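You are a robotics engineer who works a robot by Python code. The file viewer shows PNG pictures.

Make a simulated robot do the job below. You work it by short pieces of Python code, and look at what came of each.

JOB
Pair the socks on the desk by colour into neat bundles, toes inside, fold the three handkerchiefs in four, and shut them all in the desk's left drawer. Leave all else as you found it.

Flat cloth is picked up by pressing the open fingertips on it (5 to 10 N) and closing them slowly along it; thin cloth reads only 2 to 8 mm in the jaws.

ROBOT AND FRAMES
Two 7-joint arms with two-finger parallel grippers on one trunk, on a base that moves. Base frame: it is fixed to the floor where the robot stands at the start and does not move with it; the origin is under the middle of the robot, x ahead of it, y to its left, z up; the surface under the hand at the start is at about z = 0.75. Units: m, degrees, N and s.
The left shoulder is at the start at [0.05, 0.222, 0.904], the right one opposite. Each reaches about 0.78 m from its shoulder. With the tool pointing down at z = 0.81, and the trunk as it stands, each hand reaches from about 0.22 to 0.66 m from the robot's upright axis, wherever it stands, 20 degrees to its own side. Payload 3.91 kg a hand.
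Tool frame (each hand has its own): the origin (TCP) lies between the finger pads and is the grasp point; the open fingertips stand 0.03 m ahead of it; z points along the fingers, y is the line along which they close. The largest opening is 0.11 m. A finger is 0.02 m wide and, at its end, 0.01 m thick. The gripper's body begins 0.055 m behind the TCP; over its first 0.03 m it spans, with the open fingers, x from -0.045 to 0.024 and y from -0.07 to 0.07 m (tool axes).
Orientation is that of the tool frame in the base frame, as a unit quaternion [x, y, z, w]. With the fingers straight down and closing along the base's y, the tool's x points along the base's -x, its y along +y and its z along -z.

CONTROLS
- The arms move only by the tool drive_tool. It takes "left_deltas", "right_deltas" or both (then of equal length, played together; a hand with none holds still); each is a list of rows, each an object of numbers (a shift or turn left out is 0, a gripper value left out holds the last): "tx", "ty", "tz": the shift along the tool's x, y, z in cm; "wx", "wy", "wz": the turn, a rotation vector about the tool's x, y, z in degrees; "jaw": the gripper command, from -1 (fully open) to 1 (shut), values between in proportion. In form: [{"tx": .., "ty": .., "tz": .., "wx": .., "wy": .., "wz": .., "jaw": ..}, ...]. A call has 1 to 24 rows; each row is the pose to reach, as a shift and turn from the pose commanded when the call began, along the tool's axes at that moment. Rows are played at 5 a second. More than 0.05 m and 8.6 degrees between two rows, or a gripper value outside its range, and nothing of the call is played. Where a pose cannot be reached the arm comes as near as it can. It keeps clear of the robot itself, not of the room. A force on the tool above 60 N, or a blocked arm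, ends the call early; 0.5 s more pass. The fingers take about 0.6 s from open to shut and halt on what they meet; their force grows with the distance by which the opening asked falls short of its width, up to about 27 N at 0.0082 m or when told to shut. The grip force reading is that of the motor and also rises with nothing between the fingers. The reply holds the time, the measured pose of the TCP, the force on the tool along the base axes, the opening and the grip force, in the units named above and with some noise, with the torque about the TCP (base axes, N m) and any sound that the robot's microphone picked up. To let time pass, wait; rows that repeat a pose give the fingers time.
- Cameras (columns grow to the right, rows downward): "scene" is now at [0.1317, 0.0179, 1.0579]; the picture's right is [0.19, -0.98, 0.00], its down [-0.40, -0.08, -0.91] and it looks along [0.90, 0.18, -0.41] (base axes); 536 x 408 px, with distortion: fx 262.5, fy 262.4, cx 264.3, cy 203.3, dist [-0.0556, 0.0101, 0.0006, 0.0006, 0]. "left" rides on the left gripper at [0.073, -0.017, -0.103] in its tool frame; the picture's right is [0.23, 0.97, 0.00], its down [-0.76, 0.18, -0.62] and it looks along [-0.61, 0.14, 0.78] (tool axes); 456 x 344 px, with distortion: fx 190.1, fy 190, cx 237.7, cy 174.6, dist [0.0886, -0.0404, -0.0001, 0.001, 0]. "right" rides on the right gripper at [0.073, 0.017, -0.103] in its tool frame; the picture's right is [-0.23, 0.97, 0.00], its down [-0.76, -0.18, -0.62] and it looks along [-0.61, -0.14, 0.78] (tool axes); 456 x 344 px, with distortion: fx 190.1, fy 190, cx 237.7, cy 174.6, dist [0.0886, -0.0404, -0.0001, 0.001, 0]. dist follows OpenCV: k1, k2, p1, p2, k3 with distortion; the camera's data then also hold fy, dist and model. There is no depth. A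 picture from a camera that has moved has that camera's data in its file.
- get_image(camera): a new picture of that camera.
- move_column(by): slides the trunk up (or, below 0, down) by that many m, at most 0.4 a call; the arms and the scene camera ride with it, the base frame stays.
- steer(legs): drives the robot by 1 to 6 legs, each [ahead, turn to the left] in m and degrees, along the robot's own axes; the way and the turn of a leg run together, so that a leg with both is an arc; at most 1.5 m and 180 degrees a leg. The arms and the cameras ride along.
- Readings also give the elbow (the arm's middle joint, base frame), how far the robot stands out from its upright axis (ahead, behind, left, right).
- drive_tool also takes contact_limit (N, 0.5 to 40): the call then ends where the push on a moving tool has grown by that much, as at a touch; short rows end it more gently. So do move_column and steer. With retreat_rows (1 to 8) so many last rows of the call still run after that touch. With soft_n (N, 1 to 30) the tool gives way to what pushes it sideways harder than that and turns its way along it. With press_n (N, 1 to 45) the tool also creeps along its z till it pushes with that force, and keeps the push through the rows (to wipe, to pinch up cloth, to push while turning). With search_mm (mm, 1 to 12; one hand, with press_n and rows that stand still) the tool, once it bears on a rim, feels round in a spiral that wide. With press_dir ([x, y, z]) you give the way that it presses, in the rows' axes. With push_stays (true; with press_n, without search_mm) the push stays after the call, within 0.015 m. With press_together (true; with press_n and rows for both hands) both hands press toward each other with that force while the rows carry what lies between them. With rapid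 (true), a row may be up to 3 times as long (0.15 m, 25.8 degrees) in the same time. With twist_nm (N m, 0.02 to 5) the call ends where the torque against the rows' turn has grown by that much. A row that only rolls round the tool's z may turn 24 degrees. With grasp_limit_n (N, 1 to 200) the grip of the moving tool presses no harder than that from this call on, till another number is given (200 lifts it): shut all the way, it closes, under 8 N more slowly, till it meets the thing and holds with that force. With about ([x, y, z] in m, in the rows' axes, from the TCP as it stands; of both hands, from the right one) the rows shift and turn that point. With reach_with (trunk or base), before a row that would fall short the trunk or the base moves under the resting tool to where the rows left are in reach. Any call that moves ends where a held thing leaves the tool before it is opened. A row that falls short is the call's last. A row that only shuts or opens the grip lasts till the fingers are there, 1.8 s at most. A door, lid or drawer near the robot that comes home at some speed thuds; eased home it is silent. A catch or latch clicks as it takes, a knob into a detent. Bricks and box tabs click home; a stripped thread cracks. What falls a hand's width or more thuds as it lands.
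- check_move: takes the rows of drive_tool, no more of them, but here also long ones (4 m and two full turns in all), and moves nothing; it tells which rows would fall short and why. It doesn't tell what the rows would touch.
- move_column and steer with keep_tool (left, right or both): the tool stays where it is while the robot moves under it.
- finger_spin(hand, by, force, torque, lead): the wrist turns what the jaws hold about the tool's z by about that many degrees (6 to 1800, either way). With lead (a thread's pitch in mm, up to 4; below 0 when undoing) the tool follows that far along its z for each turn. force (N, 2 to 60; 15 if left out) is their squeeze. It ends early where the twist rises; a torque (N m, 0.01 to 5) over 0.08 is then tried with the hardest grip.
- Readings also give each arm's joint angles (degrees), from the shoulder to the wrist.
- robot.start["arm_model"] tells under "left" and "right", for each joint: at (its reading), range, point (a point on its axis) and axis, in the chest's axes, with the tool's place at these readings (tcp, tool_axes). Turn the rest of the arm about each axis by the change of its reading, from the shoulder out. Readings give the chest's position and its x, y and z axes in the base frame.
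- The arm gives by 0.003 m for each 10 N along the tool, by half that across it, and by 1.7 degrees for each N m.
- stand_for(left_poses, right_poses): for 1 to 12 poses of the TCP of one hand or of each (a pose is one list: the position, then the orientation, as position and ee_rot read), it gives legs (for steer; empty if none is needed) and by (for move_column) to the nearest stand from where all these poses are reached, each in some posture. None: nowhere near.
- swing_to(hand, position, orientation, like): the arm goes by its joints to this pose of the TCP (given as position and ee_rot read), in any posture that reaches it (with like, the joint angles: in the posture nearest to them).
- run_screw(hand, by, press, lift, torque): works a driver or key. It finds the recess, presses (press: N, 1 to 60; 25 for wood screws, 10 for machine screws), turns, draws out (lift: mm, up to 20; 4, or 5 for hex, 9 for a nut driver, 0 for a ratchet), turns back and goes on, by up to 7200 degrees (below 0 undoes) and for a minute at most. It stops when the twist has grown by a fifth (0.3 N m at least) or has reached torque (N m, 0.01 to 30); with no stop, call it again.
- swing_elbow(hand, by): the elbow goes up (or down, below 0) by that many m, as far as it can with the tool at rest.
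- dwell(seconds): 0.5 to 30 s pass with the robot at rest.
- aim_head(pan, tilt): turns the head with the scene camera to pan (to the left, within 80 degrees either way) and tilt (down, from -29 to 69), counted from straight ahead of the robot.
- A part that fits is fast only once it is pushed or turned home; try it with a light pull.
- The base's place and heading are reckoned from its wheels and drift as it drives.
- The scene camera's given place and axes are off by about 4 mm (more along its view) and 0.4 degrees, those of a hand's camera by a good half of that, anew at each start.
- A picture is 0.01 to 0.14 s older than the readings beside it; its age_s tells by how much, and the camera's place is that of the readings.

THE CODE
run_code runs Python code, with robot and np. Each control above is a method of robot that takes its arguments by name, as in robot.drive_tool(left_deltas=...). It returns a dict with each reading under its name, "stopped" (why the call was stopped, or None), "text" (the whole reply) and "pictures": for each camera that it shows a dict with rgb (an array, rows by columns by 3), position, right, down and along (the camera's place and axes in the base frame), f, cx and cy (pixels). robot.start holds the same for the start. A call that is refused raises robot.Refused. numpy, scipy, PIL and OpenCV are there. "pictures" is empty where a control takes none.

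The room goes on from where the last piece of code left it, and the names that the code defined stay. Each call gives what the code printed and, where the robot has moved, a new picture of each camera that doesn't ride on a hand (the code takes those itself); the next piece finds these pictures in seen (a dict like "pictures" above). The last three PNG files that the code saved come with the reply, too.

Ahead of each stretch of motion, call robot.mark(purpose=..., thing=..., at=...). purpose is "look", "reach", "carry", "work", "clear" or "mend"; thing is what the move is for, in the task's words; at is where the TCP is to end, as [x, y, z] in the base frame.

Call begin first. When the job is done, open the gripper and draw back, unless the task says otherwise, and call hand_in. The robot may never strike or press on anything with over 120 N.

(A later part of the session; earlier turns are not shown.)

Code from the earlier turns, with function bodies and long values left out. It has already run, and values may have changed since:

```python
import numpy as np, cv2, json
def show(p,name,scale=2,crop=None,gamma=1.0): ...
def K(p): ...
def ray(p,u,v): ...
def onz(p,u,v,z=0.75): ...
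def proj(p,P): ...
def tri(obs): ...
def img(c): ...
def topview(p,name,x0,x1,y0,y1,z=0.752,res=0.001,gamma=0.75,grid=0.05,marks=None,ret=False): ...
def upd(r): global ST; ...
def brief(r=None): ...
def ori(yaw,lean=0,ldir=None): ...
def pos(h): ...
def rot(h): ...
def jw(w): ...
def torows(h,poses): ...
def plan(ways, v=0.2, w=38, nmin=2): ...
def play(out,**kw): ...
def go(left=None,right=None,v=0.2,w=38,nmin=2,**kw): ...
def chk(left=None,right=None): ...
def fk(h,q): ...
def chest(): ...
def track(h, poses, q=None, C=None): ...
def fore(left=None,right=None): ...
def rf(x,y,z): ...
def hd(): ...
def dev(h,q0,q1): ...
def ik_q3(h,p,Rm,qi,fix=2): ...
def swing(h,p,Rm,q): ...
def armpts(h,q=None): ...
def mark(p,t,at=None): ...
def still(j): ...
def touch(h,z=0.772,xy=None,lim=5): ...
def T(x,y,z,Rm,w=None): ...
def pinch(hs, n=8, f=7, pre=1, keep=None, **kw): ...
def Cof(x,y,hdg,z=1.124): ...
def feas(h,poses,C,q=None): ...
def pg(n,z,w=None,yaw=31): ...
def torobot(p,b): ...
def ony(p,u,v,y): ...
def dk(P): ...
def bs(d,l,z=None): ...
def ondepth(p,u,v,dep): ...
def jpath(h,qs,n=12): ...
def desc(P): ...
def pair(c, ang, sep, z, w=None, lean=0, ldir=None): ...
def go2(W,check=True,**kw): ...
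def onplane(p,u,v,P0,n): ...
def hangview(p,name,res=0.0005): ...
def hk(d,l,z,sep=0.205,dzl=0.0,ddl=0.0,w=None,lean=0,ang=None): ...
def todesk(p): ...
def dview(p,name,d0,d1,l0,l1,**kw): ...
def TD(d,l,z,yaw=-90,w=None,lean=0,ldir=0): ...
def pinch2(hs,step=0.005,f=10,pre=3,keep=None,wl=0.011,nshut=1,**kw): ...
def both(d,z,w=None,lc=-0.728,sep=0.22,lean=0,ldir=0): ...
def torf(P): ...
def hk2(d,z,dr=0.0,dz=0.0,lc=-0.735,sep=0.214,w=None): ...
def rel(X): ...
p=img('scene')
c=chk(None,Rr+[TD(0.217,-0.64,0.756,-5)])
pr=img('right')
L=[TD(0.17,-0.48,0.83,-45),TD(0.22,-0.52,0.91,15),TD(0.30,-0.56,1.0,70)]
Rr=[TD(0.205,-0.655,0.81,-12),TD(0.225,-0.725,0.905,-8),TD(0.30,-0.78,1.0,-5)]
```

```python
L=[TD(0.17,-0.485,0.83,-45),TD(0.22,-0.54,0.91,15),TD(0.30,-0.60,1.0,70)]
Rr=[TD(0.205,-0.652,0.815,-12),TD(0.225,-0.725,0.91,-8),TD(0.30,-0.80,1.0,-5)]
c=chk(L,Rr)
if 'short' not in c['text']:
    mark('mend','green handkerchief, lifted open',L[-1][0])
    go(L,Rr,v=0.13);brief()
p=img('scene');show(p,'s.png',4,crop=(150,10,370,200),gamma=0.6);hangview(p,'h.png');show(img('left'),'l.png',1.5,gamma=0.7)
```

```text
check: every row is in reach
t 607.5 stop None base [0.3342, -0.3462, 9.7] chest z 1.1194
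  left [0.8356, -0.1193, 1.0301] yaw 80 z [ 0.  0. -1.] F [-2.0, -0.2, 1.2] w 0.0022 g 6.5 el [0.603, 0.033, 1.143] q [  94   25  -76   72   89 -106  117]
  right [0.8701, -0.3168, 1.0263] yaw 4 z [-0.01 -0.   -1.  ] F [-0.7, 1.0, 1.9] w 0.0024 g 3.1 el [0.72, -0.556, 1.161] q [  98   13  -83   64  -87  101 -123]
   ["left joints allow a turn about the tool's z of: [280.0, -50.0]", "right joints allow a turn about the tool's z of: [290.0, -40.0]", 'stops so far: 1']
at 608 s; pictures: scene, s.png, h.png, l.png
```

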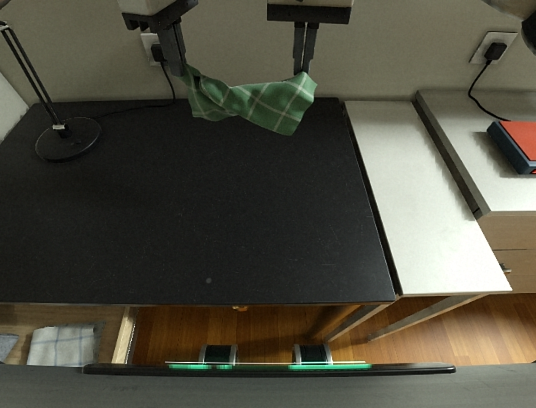

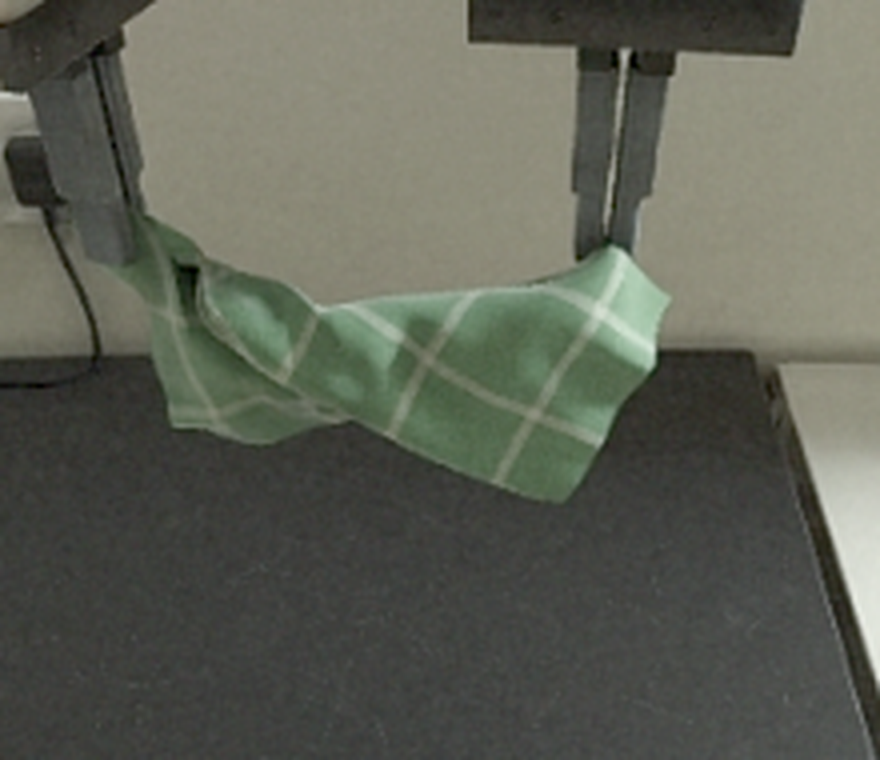

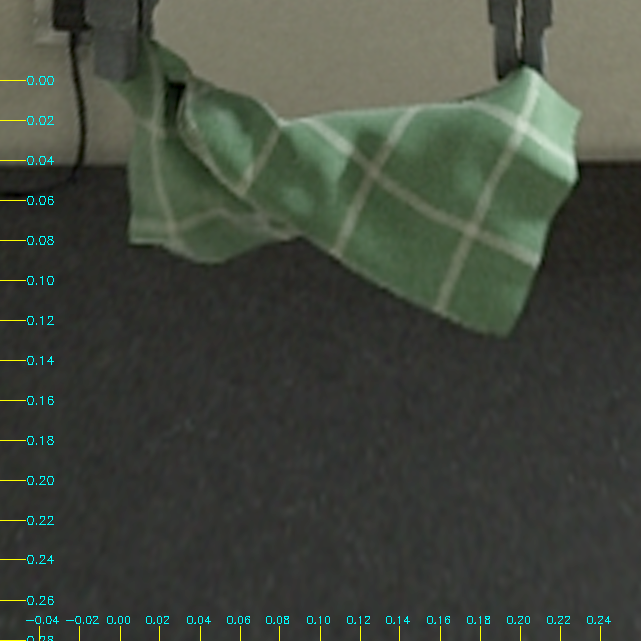

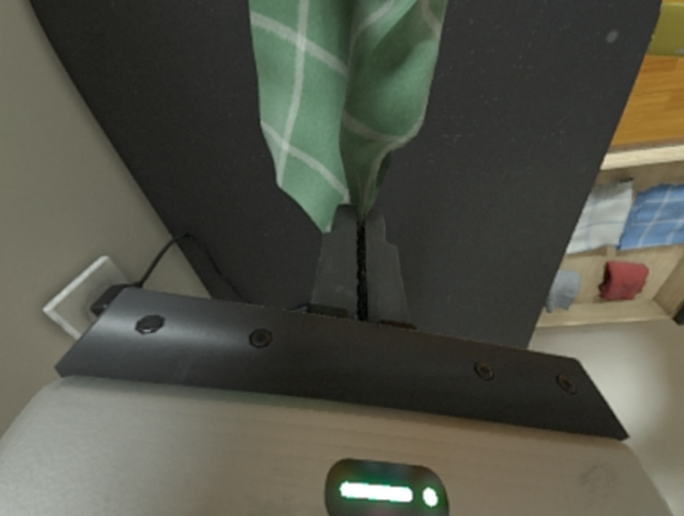

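```python
mark('mend','green handkerchief, hung open from one corner',TD(0.28,-0.80,1.09,-5)[0])
go([TD(0.30,-0.60,1.0,70,w=0.037)],nmin=3)
L=[TD(0.28,-0.57,1.01,50,w=0.037),TD(0.2,-0.53,0.95,-30,w=0.037)];Rr=[TD(0.30,-0.80,1.04,-5),TD(0.27,-0.80,1.10,-10)]
c=chk(L,Rr)
if 'short' not in c['text']:
    go(L,Rr,v=0.15);brief()
p=img('scene');show(p,'s.png',4,crop=(200,0,420,220),gamma=0.6);show(img('right'),'r.png',1.5,gamma=0.7);show(img('left'),'l.png',1.5,gamma=0.7)
```

```text
check: every row is in reach
t 611.8 stop None base [0.3342, -0.3462, 9.7] chest z 1.1217
  left [0.7238, -0.0677, 0.9791] yaw -20 z [-0.   -0.01 -1.  ] F [-0.8, 0.4, 3.0] w 0.0374 g 0.0 el [0.516, 0.126, 1.119] q [  88   50  -78  106   92 -100   27]
  right [0.8397, -0.3204, 1.1297] yaw 0 z [ 0.01 -0.   -1.  ] F [0.1, -1.5, -0.3] w 0.0024 g 3.2 el [0.698, -0.559, 1.241] q [ 114   13  -90   64  -71  105 -117]
   ["left joints allow a turn about the tool's z of: [200.0, -140.0]", "right joints allow a turn about the tool's z of: [310.0, -50.0]", 'stops so far: 1']
at 612 s; pictures: scene, s.png, r.png, l.png
```

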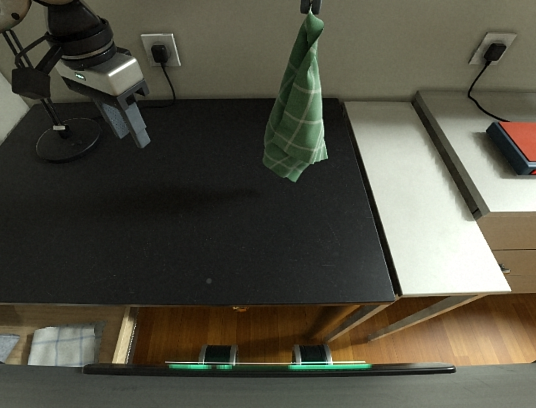

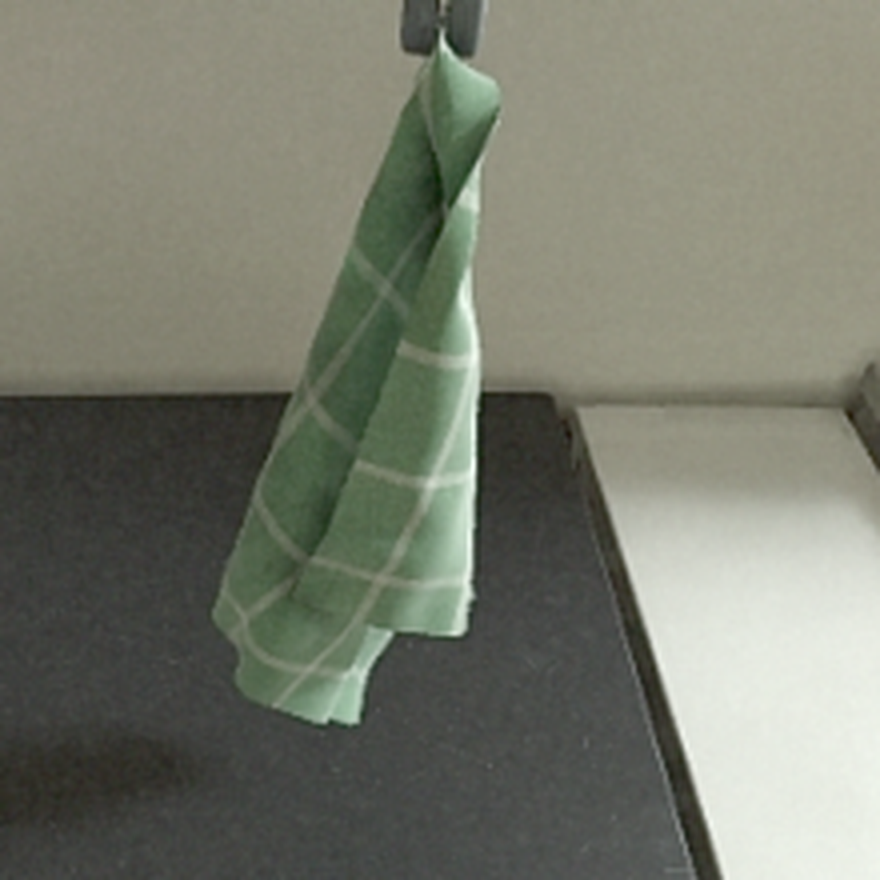

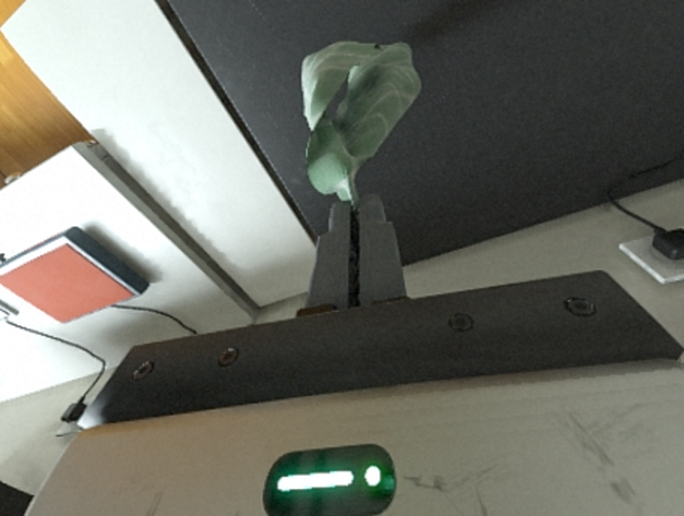

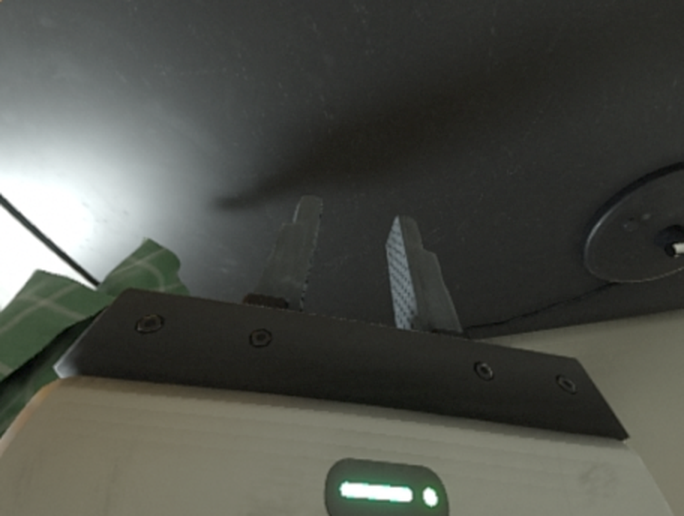

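```python
p=img('scene');pr=img('right');pl=img('left')
show(p,'s.png',10,crop=(250,90,340,190),gamma=0.6);show(pr,'r.png',8,crop=(185,15,300,150),gamma=0.7);show(pl,'l.png',7,crop=(0,140,140,290),gamma=0.6)
```

```text
at 616 s; pictures: s.png, r.png, l.png
```

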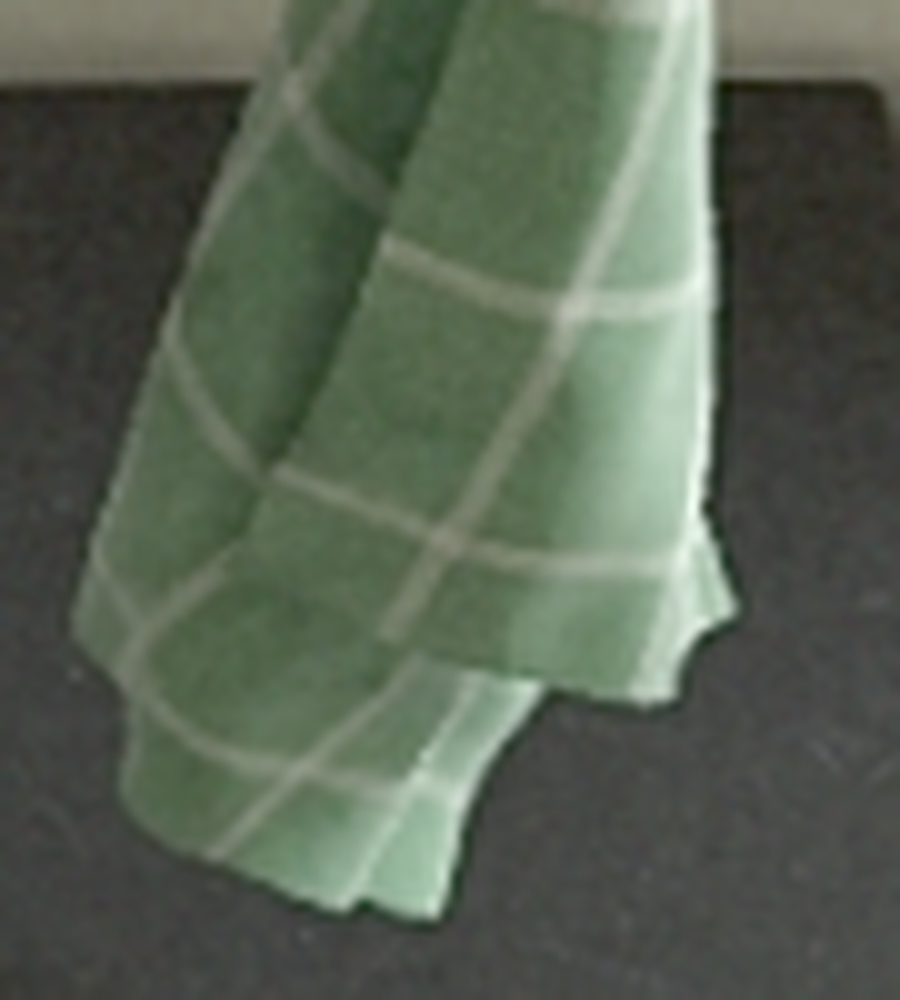

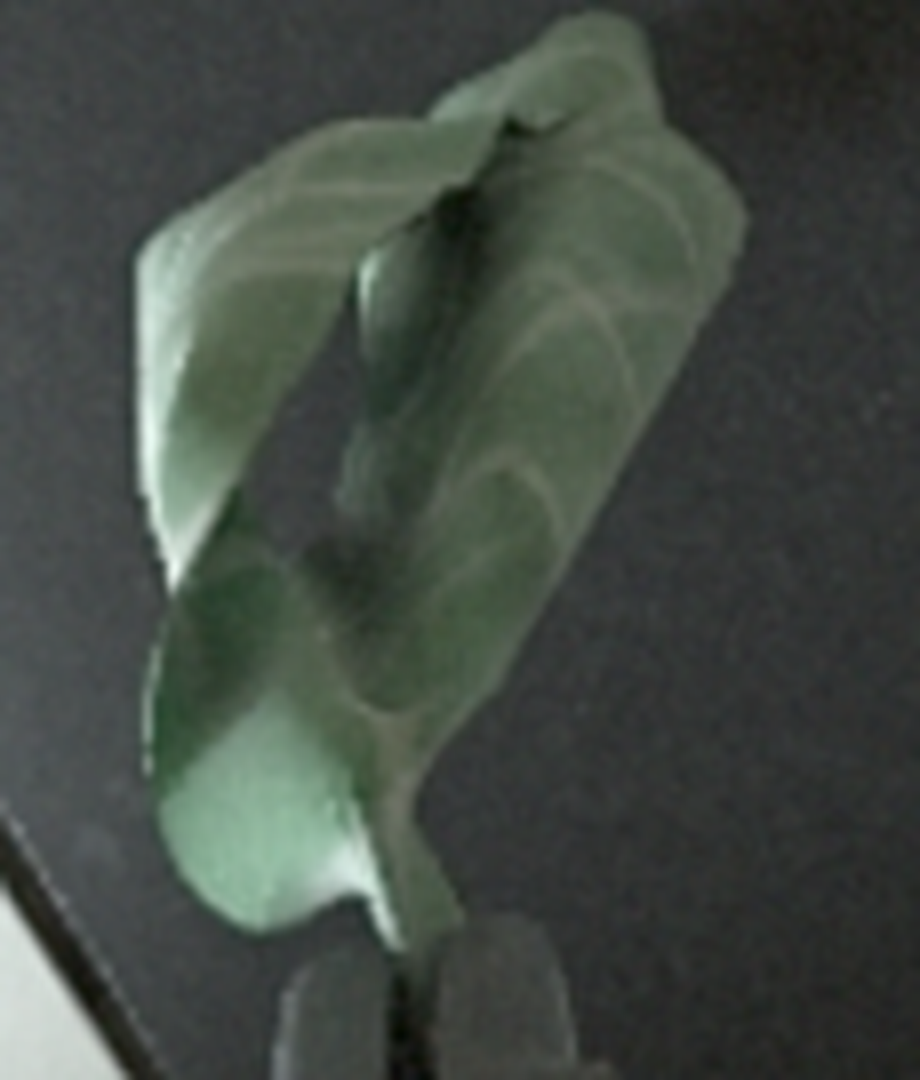

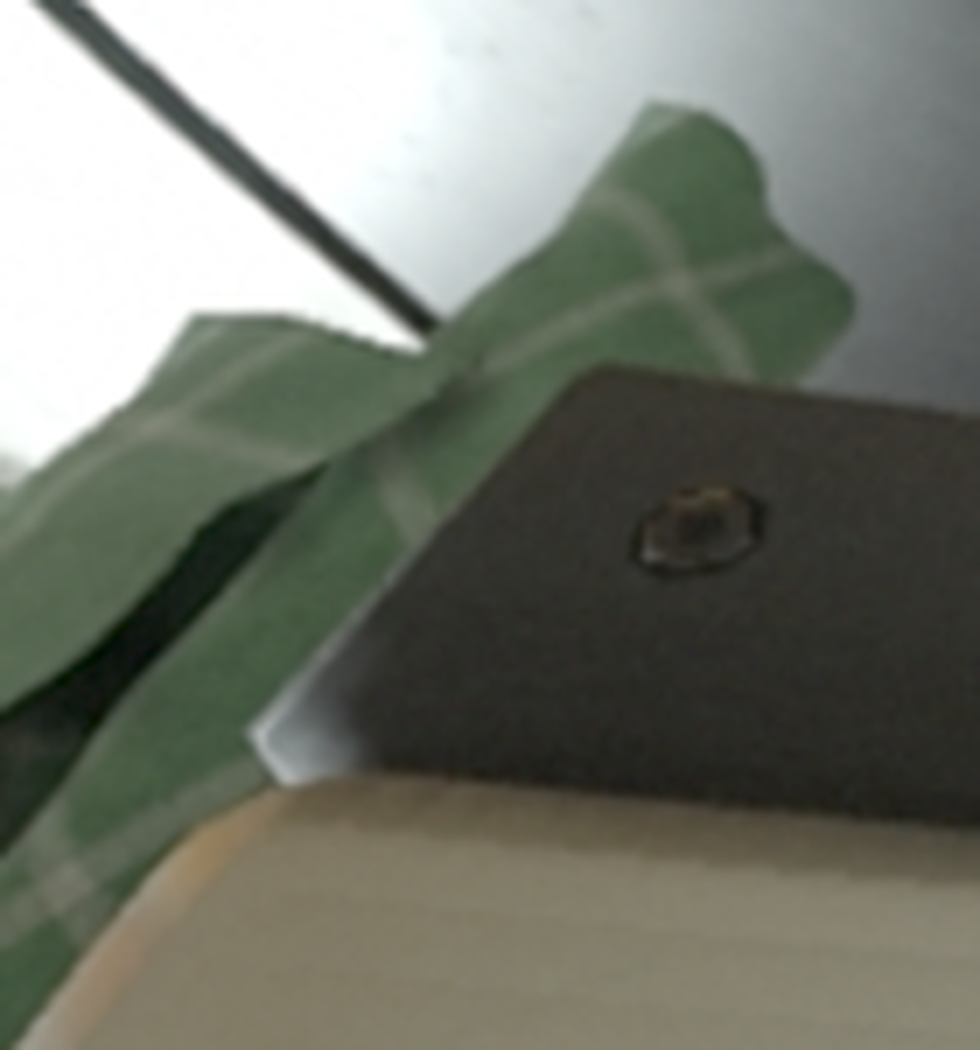

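```python
def D3(X): return np.round([*dk(X),X[2]],3)
S=lambda u,v:(p,250+u/10-0.5,90+v/10-0.5)
Rr_=lambda u,v:(pr,185+u/8-0.5,15+v/8-0.5)
Lf=lambda u,v:(pl,u/7-0.5,140+v/7-0.5)
for n,obs in [('corner',[S(238,548),Rr_(505,118)]),('corner L',[S(238,548),Lf(470,375)]),('5th end',[S(275,468),Rr_(450,188)]),('5th end L',[S(275,468),Lf(320,462)]),('4th end',[S(380,243),Rr_(352,262)]),('cross L',[S(447,540),Lf(165,430)]),('body x1',[S(135,650),Lf(675,282)]),('body x2',[S(290,90),Rr_(565,285)]),('body x2 L',[S(290,90),Lf(65,890)])]:
    X=tri(obs);print(n,D3(X[0]),[np.round(e,1) for e in X[1]])
p2=img('scene');pr2=img('right');pl2=img('left')
print(np.abs(p2['rgb'][80:190,250:340].astype(float)-p['rgb'][80:190,250:340]).mean())
show(p2,'s.png',10,crop=(250,90,340,190),gamma=0.6);show(pr2,'r.png',8,crop=(185,15,300,150),gamma=0.7);show(pl2,'l.png',7,crop=(0,140,140,290),gamma=0.6)
```

```text
corner [ 0.218 -0.76   0.925] [array([2.1, 0.1]), array([ 2.7, -1.2])]
corner L [ 0.23  -0.756  0.911] [array([-0.4,  1.6]), array([-0.4,  2.3])]
5th end [ 0.222 -0.768  0.939] [array([3.7, 0.1]), array([ 4.7, -2.2])]
5th end L [ 0.225 -0.762  0.933] [array([-0.3,  1.5]), array([-0.5,  2.3])]
4th end [ 0.22  -0.782  0.985] [array([ 4. , -0.1]), array([ 5.3, -2.5])]
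cross L [ 0.216 -0.791  0.926] [array([-0.3,  1.2]), array([-0.4,  1.8])]
body x1 [ 0.235 -0.738  0.883] [array([-0.2,  0.6]), array([-0.1,  0.8])]
body x2 [ 0.231 -0.763  1.004] [array([0.5, 0. ]), array([ 0.7, -0.3])]
body x2 L [ 0.24  -0.762  0.995] [array([-0.1,  1.4]), array([-0.5,  2.4])]
6.161885521885522
at 616 s; pictures: s.png, r.png, l.png
```

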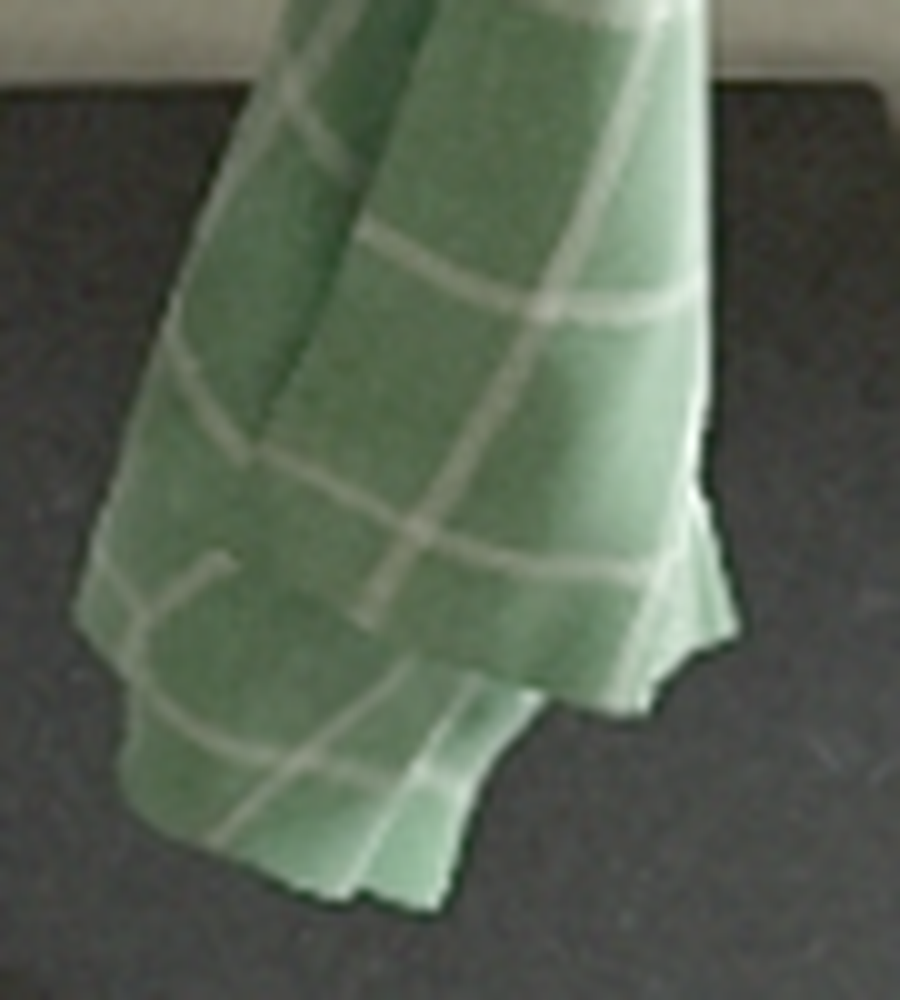

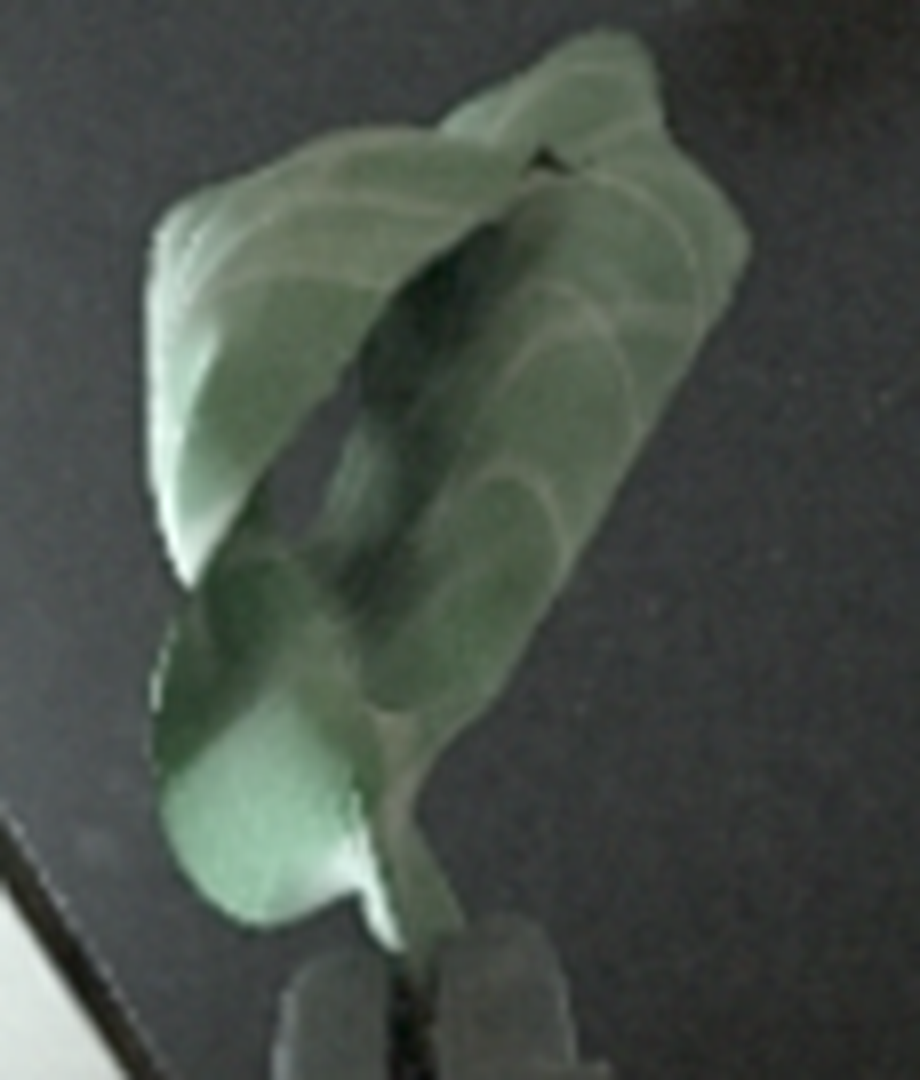

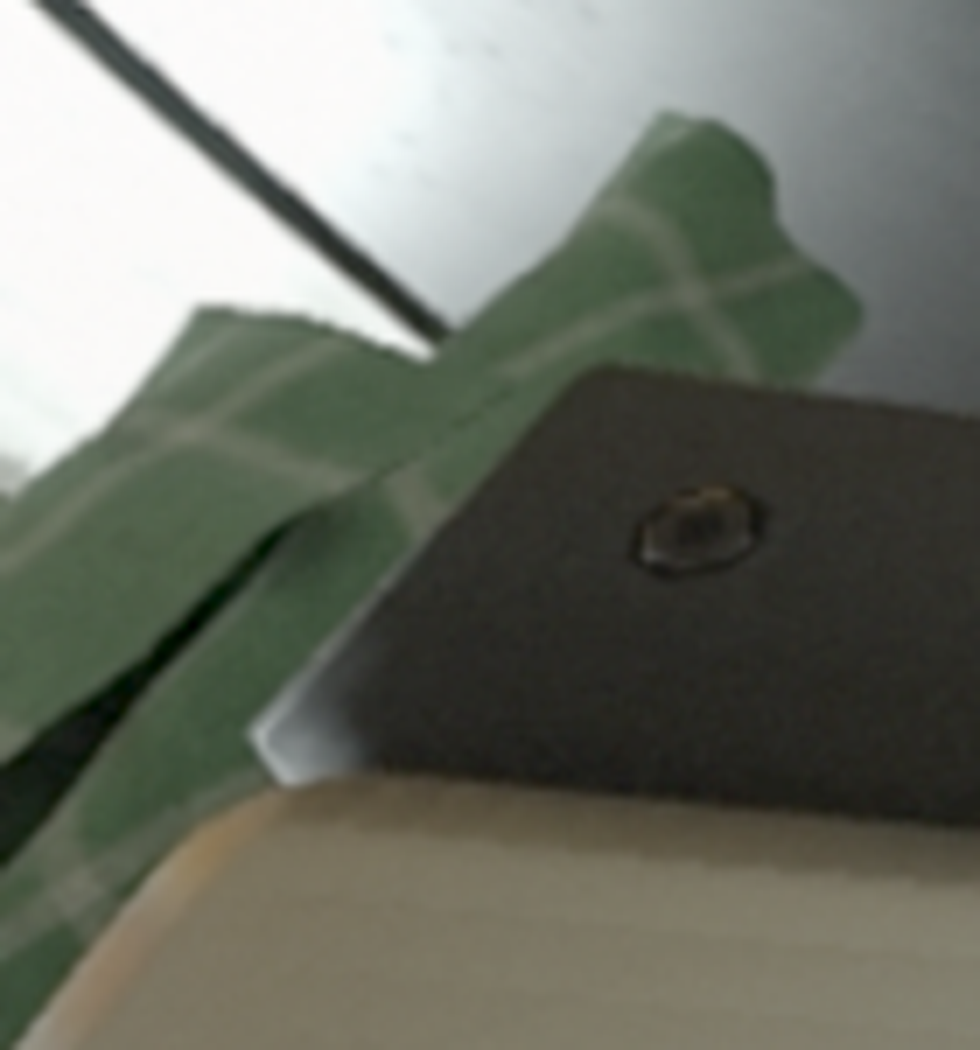

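```python
L=[TD(0.18,-0.47,0.90,-70,w=0.036)];Rr=[TD(0.22,-0.68,1.06,-95)]
c=chk(L,Rr);fore(L,Rr)
if 'short' not in c['text']:
    mark('mend','green handkerchief, laid out by one corner',Rr[-1][0])
    go(L,Rr,v=0.12,w=32);brief()
p=img('scene');show(p,'s.png',4,crop=(130,0,350,230),gamma=0.6);show(img('right'),'r.png',2,gamma=0.7);show(img('left'),'l.png',1.5,gamma=0.7)
```

```text
check: every row is in reach
left [ 0.723 -0.066  0.977] [  88   50  -79  107   92 -100   25] el [0.51 0.13 1.12] e 0.000
left [ 0.715 -0.052  0.965] [ 86  53 -79 108  91 -98  14] el [0.5  0.14 1.11] e 0.000
left [ 0.708 -0.037  0.952] [ 85  57 -79 110  90 -97   1] el [0.49 0.14 1.11] e 0.000
left [ 0.7   -0.023  0.94 ] [ 83  60 -80 111  88 -95 -11] el [0.47 0.15 1.11] e 0.000
left [ 0.694 -0.012  0.93 ] [ 82  62 -81 112  87 -94 -21] el [0.46 0.16 1.1 ] e 0.000
right [ 0.837 -0.316  1.128] [ 114   12  -90   64  -71  104 -113] el [ 0.7  -0.56  1.24] e 0.000
right [ 0.82  -0.289  1.118] [115  10 -92  66 -69 101 -88] el [ 0.7  -0.54  1.24] e 0.000
right [ 0.802 -0.261  1.108] [116   6 -95  66 -66  98 -63] el [ 0.69 -0.52  1.25] e 0.000
right [ 0.784 -0.233  1.098] [117   2 -98  66 -63  95 -38] el [ 0.69 -0.5   1.25] e 0.000
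right [ 0.77  -0.212  1.09 ] [ 118   -2 -100   65  -60   93  -20] el [ 0.68 -0.48  1.26] e 0.000
t 619.4 stop None base [0.3342, -0.3462, 9.7] chest z 1.1221
  left [0.6941, -0.0115, 0.9307] yaw -60 z [ 0. -0. -1.] F [-0.8, -1.2, 0.6] w 0.0374 g 0.0 el [0.459, 0.156, 1.101] q [ 81  62 -79 112  87 -94 -20]
  right [0.7699, -0.2115, 1.0902] yaw -85 z [-0.01 -0.   -1.  ] F [0.0, -1.4, 1.6] w 0.0024 g 3.4 el [0.683, -0.485, 1.251] q [116  -2 -97  65 -63  94 -19]
   ["left joints allow a turn about the tool's z of: [150.0, -190.0]", "right joints allow a turn about the tool's z of: [210.0, -150.0]", 'stops so far: 1']
at 620 s; pictures: scene, s.png, r.png, l.png
```

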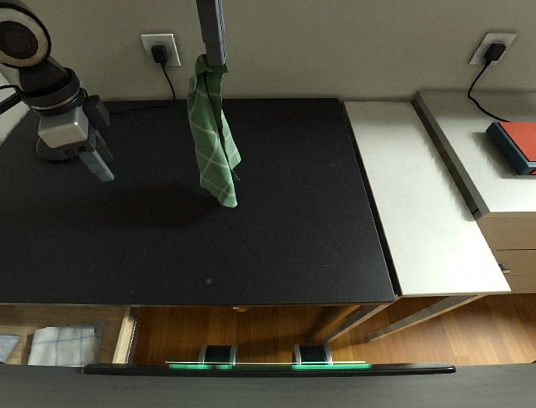

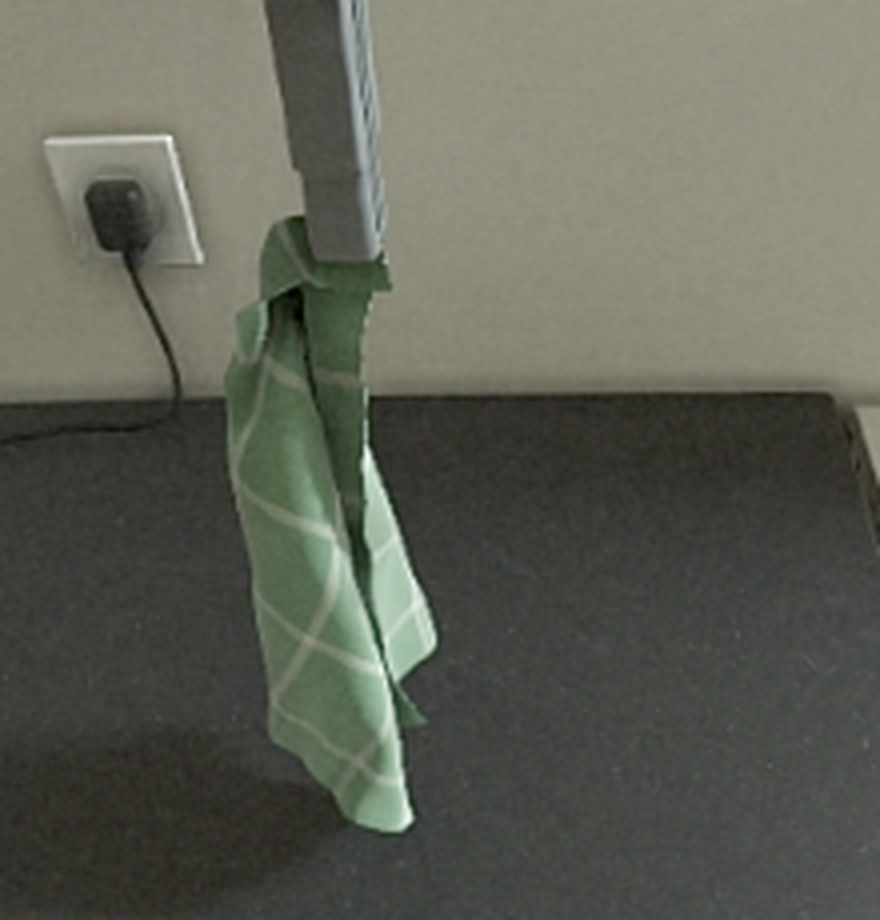

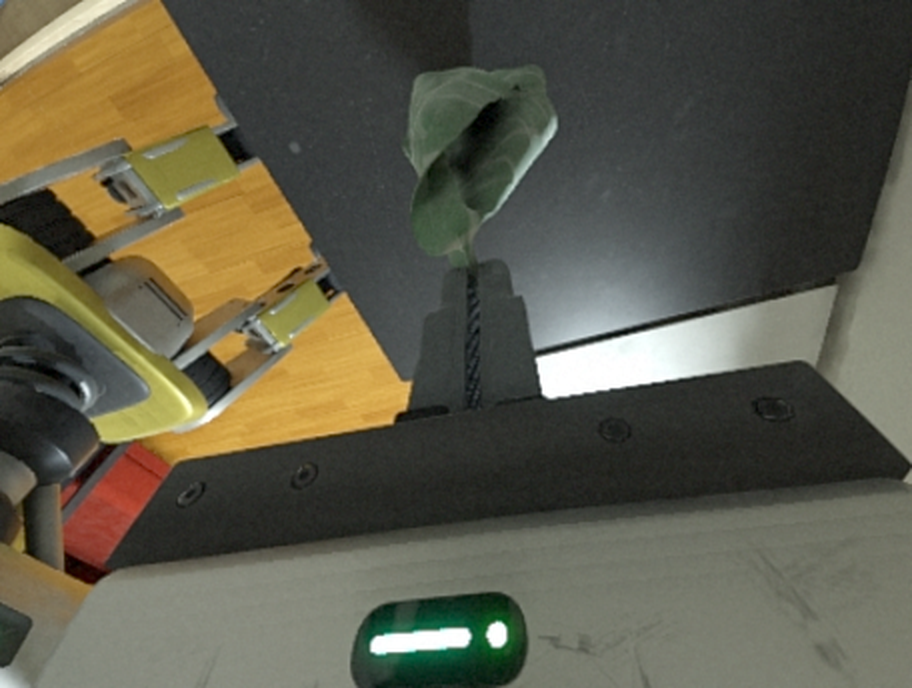

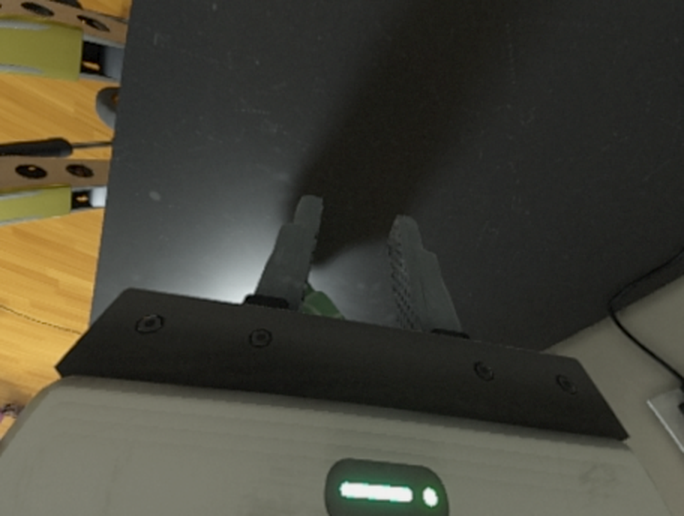

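```python
Rr=[TD(0.22,-0.69,1.03,-95),TD(0.22,-0.73,0.985,-94),TD(0.22,-0.79,0.915,-92),TD(0.22,-0.86,0.835,-90),TD(0.22,-0.93,0.775,-90)]
L=[TD(0.18,-0.47,0.90,-70),TD(0.18,-0.48,0.895,-72),TD(0.19,-0.50,0.885,-76),TD(0.2,-0.55,0.86,-84),TD(0.21,-0.62,0.84,-90)]
c=chk(L,Rr)
if 'short' not in c['text']:
    mark('mend','green handkerchief, laid out by one corner',Rr[-1][0])
    go(L,Rr,v=0.13);brief()
p=img('scene');pl=img('left');dview(p,'d.png',0.08,0.36,-0.96,-0.56,gamma=0.6,res=0.0004,z=0.753);dview(pl,'dl.png',0.08,0.36,-0.96,-0.56,gamma=0.6,res=0.0004,z=0.753);show(img('right'),'r.png',2,gamma=0.7)
```

```text
check: every row is in reach
t 625.1 stop None base [0.3342, -0.3462, 9.7] chest z 1.122
  left [0.7508, -0.1542, 0.8695] yaw -80 z [ 0.  0. -1.] F [-1.1, 0.9, 0.8] w 0.0374 g 0.0 el [0.571, 0.071, 1.07] q [ 78  34 -86 100  80 -89 -24]
  right [0.8132, -0.4582, 0.8048] yaw -80 z [ 0.    0.01 -1.  ] F [-1.7, 2.9, 0.3] w 0.0024 g 3.6 el [0.694, -0.685, 1.13] q [  94   38 -120   96  -90   62  -33]
   ["left joints allow a turn about the tool's z of: [140.0, -200.0]", "right joints allow a turn about the tool's z of: [200.0, -130.0]", 'stops so far: 1']
at 625 s; pictures: scene, d.png, dl.png, r.png
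```

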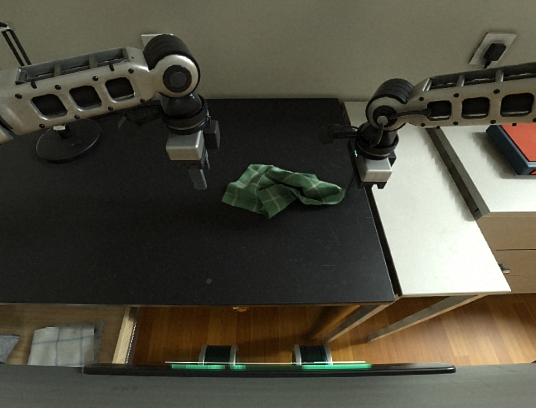

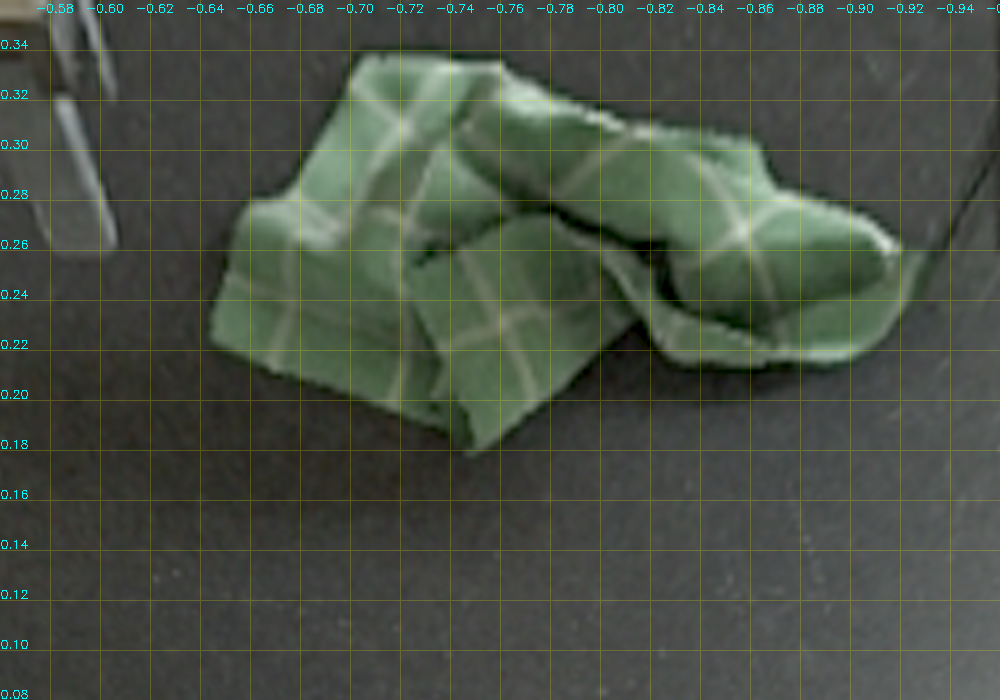

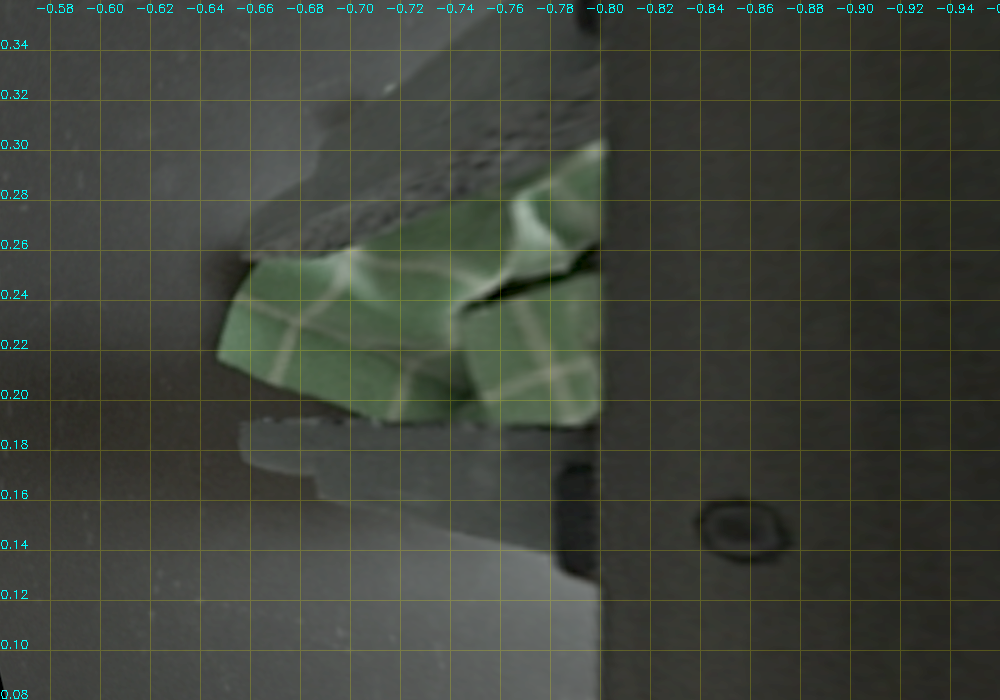

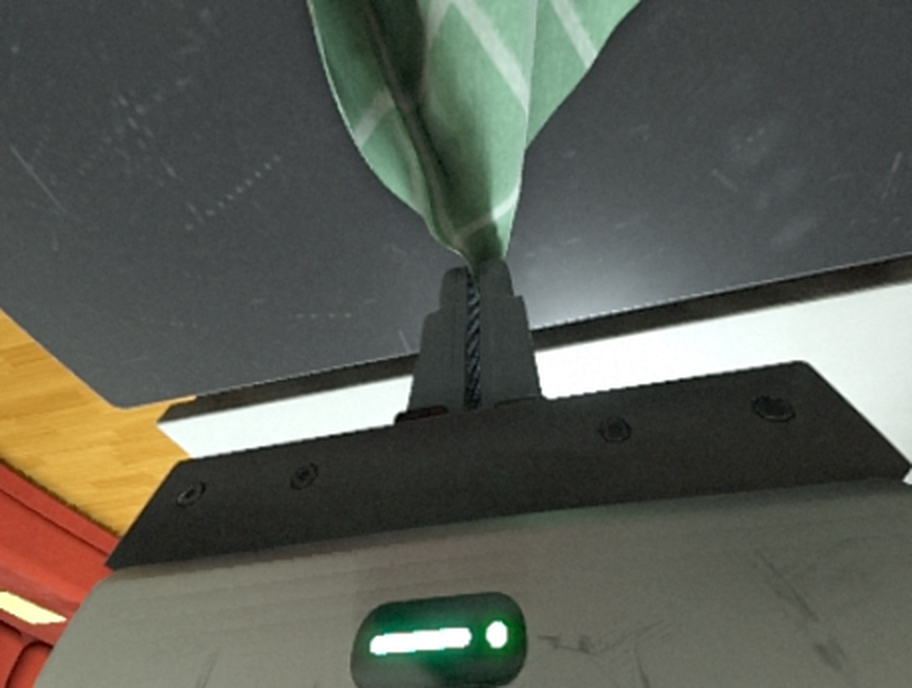

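```python
show(p,'s.png',9,crop=(215,155,350,225),gamma=0.6);show(pl,'l.png',8,crop=(190,100,310,215),gamma=0.6)
print(proj(pl,np.array([[*bs(0.24,-0.735),0.765],[*bs(0.218,-0.647),0.752]])))
```

```text
[[237.9265 190.2995]
 [237.1573 129.4482]]
at 625 s; pictures: s.png, l.png
```

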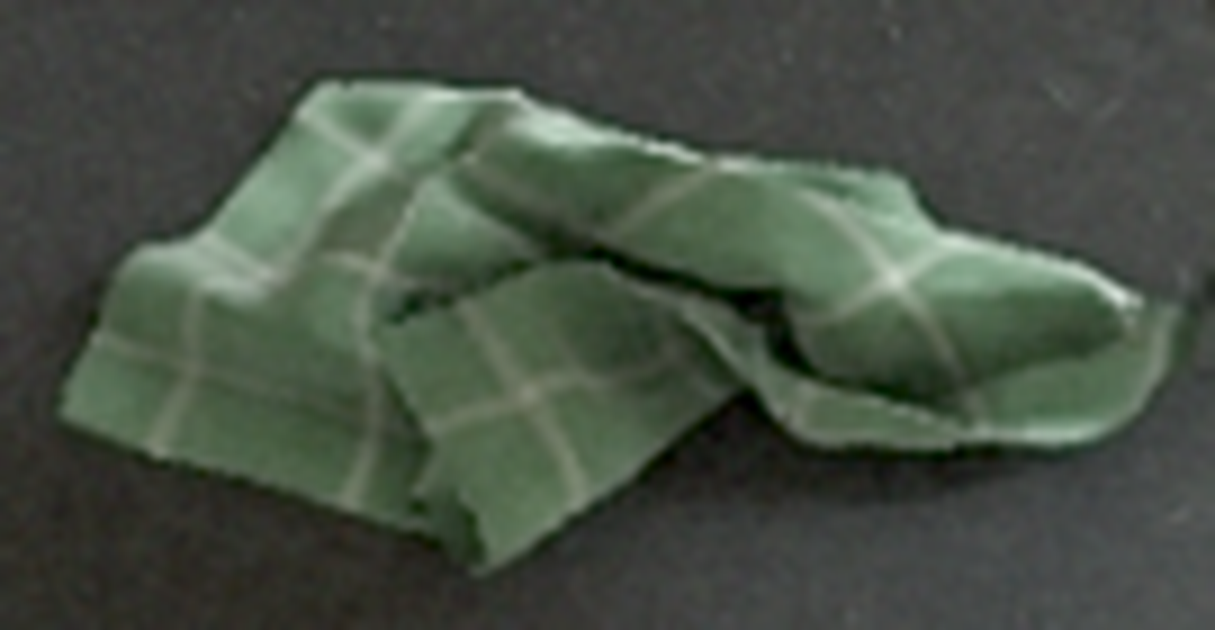

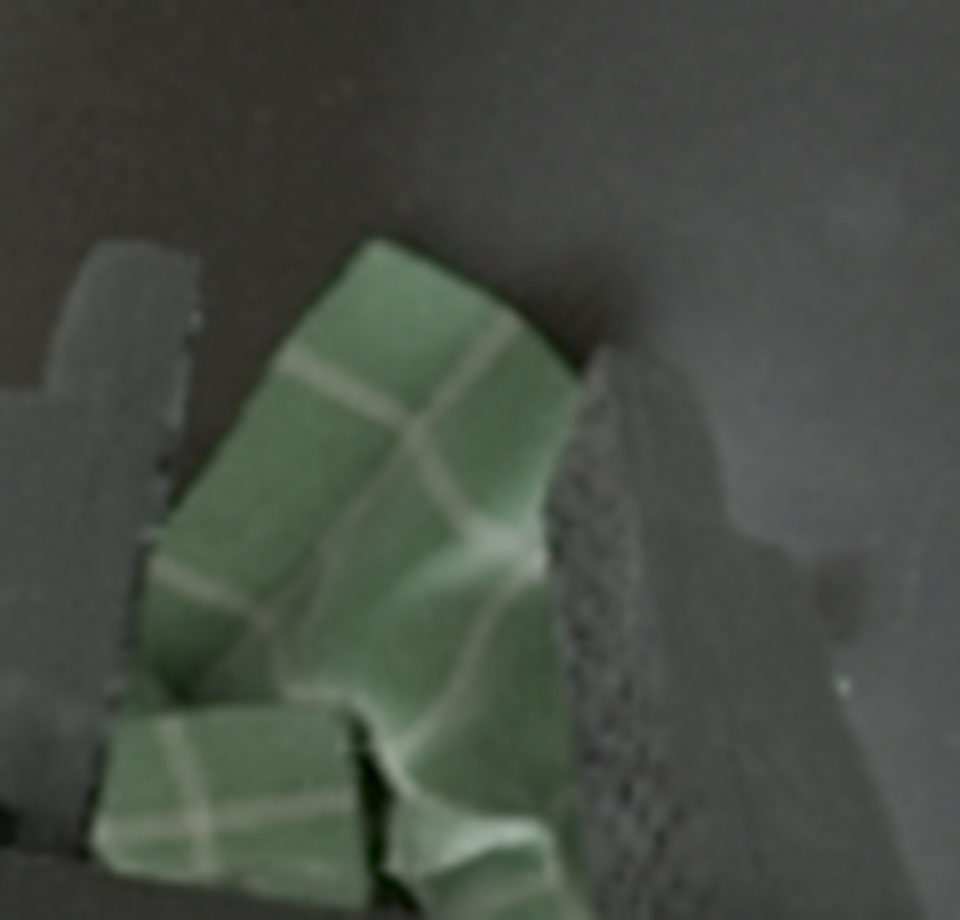

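```python
S=lambda u,v:(p,215+u/9-0.5,155+v/9-0.5)
Lf=lambda u,v:(pl,190+u/8-0.5,100+v/8-0.5)
for n,obs in [('tail corner',[S(62,412),Lf(378,242)]),('tail cross',[S(188,362),Lf(415,425)]),('flap corner',[S(380,332),Lf(348,715)]),('flap cross',[S(527,397),Lf(198,822)]),('flap left stripe end',[S(430,428),Lf(170,722)]),('flap far stripe end',[S(470,305),Lf(355,800)]),('2nd stripe end',[S(345,505),Lf(155,570)]),('flap near',[S(582,495),Lf(100,835)]),('body cross',[S(378,272),Lf(400,762)])]:
    X=tri(obs);print(n,D3(X[0]),[np.round(e,1) for e in X[1]])
```

```text
tail corner [ 0.218 -0.645  0.761] [array([-0.6,  0.7]), array([0.9, 1.5])]
tail cross [ 0.232 -0.675  0.762] [array([-0.7,  1.1]), array([1.2, 1.8])]
flap corner [ 0.231 -0.724  0.777] [array([-0.2,  0.4]), array([0.4, 0.6])]
flap cross [ 0.211 -0.758  0.776] [array([-0.5,  0.9]), array([0.9, 1.2])]
flap left stripe end [ 0.202 -0.735  0.776] [array([-0.6,  1. ]), array([1. , 1.4])]
flap far stripe end [ 0.238 -0.745  0.777] [array([-0.4,  0.9]), array([0.9, 1.2])]
2nd stripe end [ 0.194 -0.715  0.758] [array([-0.3,  0.4]), array([0.4, 0.6])]
flap near [ 0.191 -0.772  0.768] [array([ 0.1, -0.2]), array([-0.2, -0.3])]
body cross [ 0.24  -0.723  0.788] [array([-0.3,  0.7]), array([0.7, 0.9])]
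at 625 s; pictures: none, as the robot has not moved
```

```python
def LG(d,l,z,w=0.026,lean=52,yaw=20): return TD(d,l,z,yaw,w=w,lean=lean,ldir=yaw-90)
L=[TD(0.195,-0.64,0.835,-35,w=0.03,lean=20,ldir=-70),LG(0.19,-0.675,0.805,yaw=15,lean=45),LG(0.198,-0.703,0.78)]
c=chk(L+[LG(0.215,-0.749,0.775)]);fore(L)
if 'short' not in c['text']:
    mark('mend','green handkerchief, second corner',L[-1][0])
    go(L,v=0.12);brief()
pl=img('left');show(pl,'l.png',4,crop=(100,40,330,220),gamma=0.6);show(img('scene'),'s.png',6,crop=(180,130,350,240),gamma=0.6)
```

```text
check: every row is in reach
left [ 0.749 -0.155  0.869] [ 78  35 -86 100  80 -88 -21] el [0.57 0.07 1.07] e 0.000
left [ 0.739 -0.16   0.867] [ 73  41 -81 106  80 -80   4] el [0.54 0.1  1.05] e 0.000
left [ 0.733 -0.169  0.862] [ 66  46 -77 112  77 -70  31] el [0.51 0.11 1.04] e 0.000
left [ 0.731 -0.177  0.849] [ 57  50 -73 111  82 -57  47] el [0.48 0.12 1.02] e 0.000
left [ 0.741 -0.218  0.798] [ 42  48 -71 107  75 -32  65] el [0.46 0.11 0.97] e 0.000
t 629.2 stop None base [0.3342, -0.3462, 9.7] chest z 1.1218
  left [0.74, -0.2176, 0.7991] yaw 30 z [ 0.39 -0.68 -0.61] F [-0.5, 2.4, 0.0] w 0.0253 g 0.1 el [0.461, 0.109, 0.968] q [ 43  48 -72 107  75 -32  65]
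  right [0.8131, -0.4579, 0.8053] yaw -80 z [ 0.  0. -1.] F [-1.8, 3.0, 0.8] w 0.0024 g 3.4 el [0.694, -0.685, 1.13] q [  94   38 -120   96  -90   62  -33]
   ["left joints allow a turn about the tool's z of: [360.0, -140.0]", 'stops so far: 1']
at 629 s; pictures: scene, l.png, s.png
```

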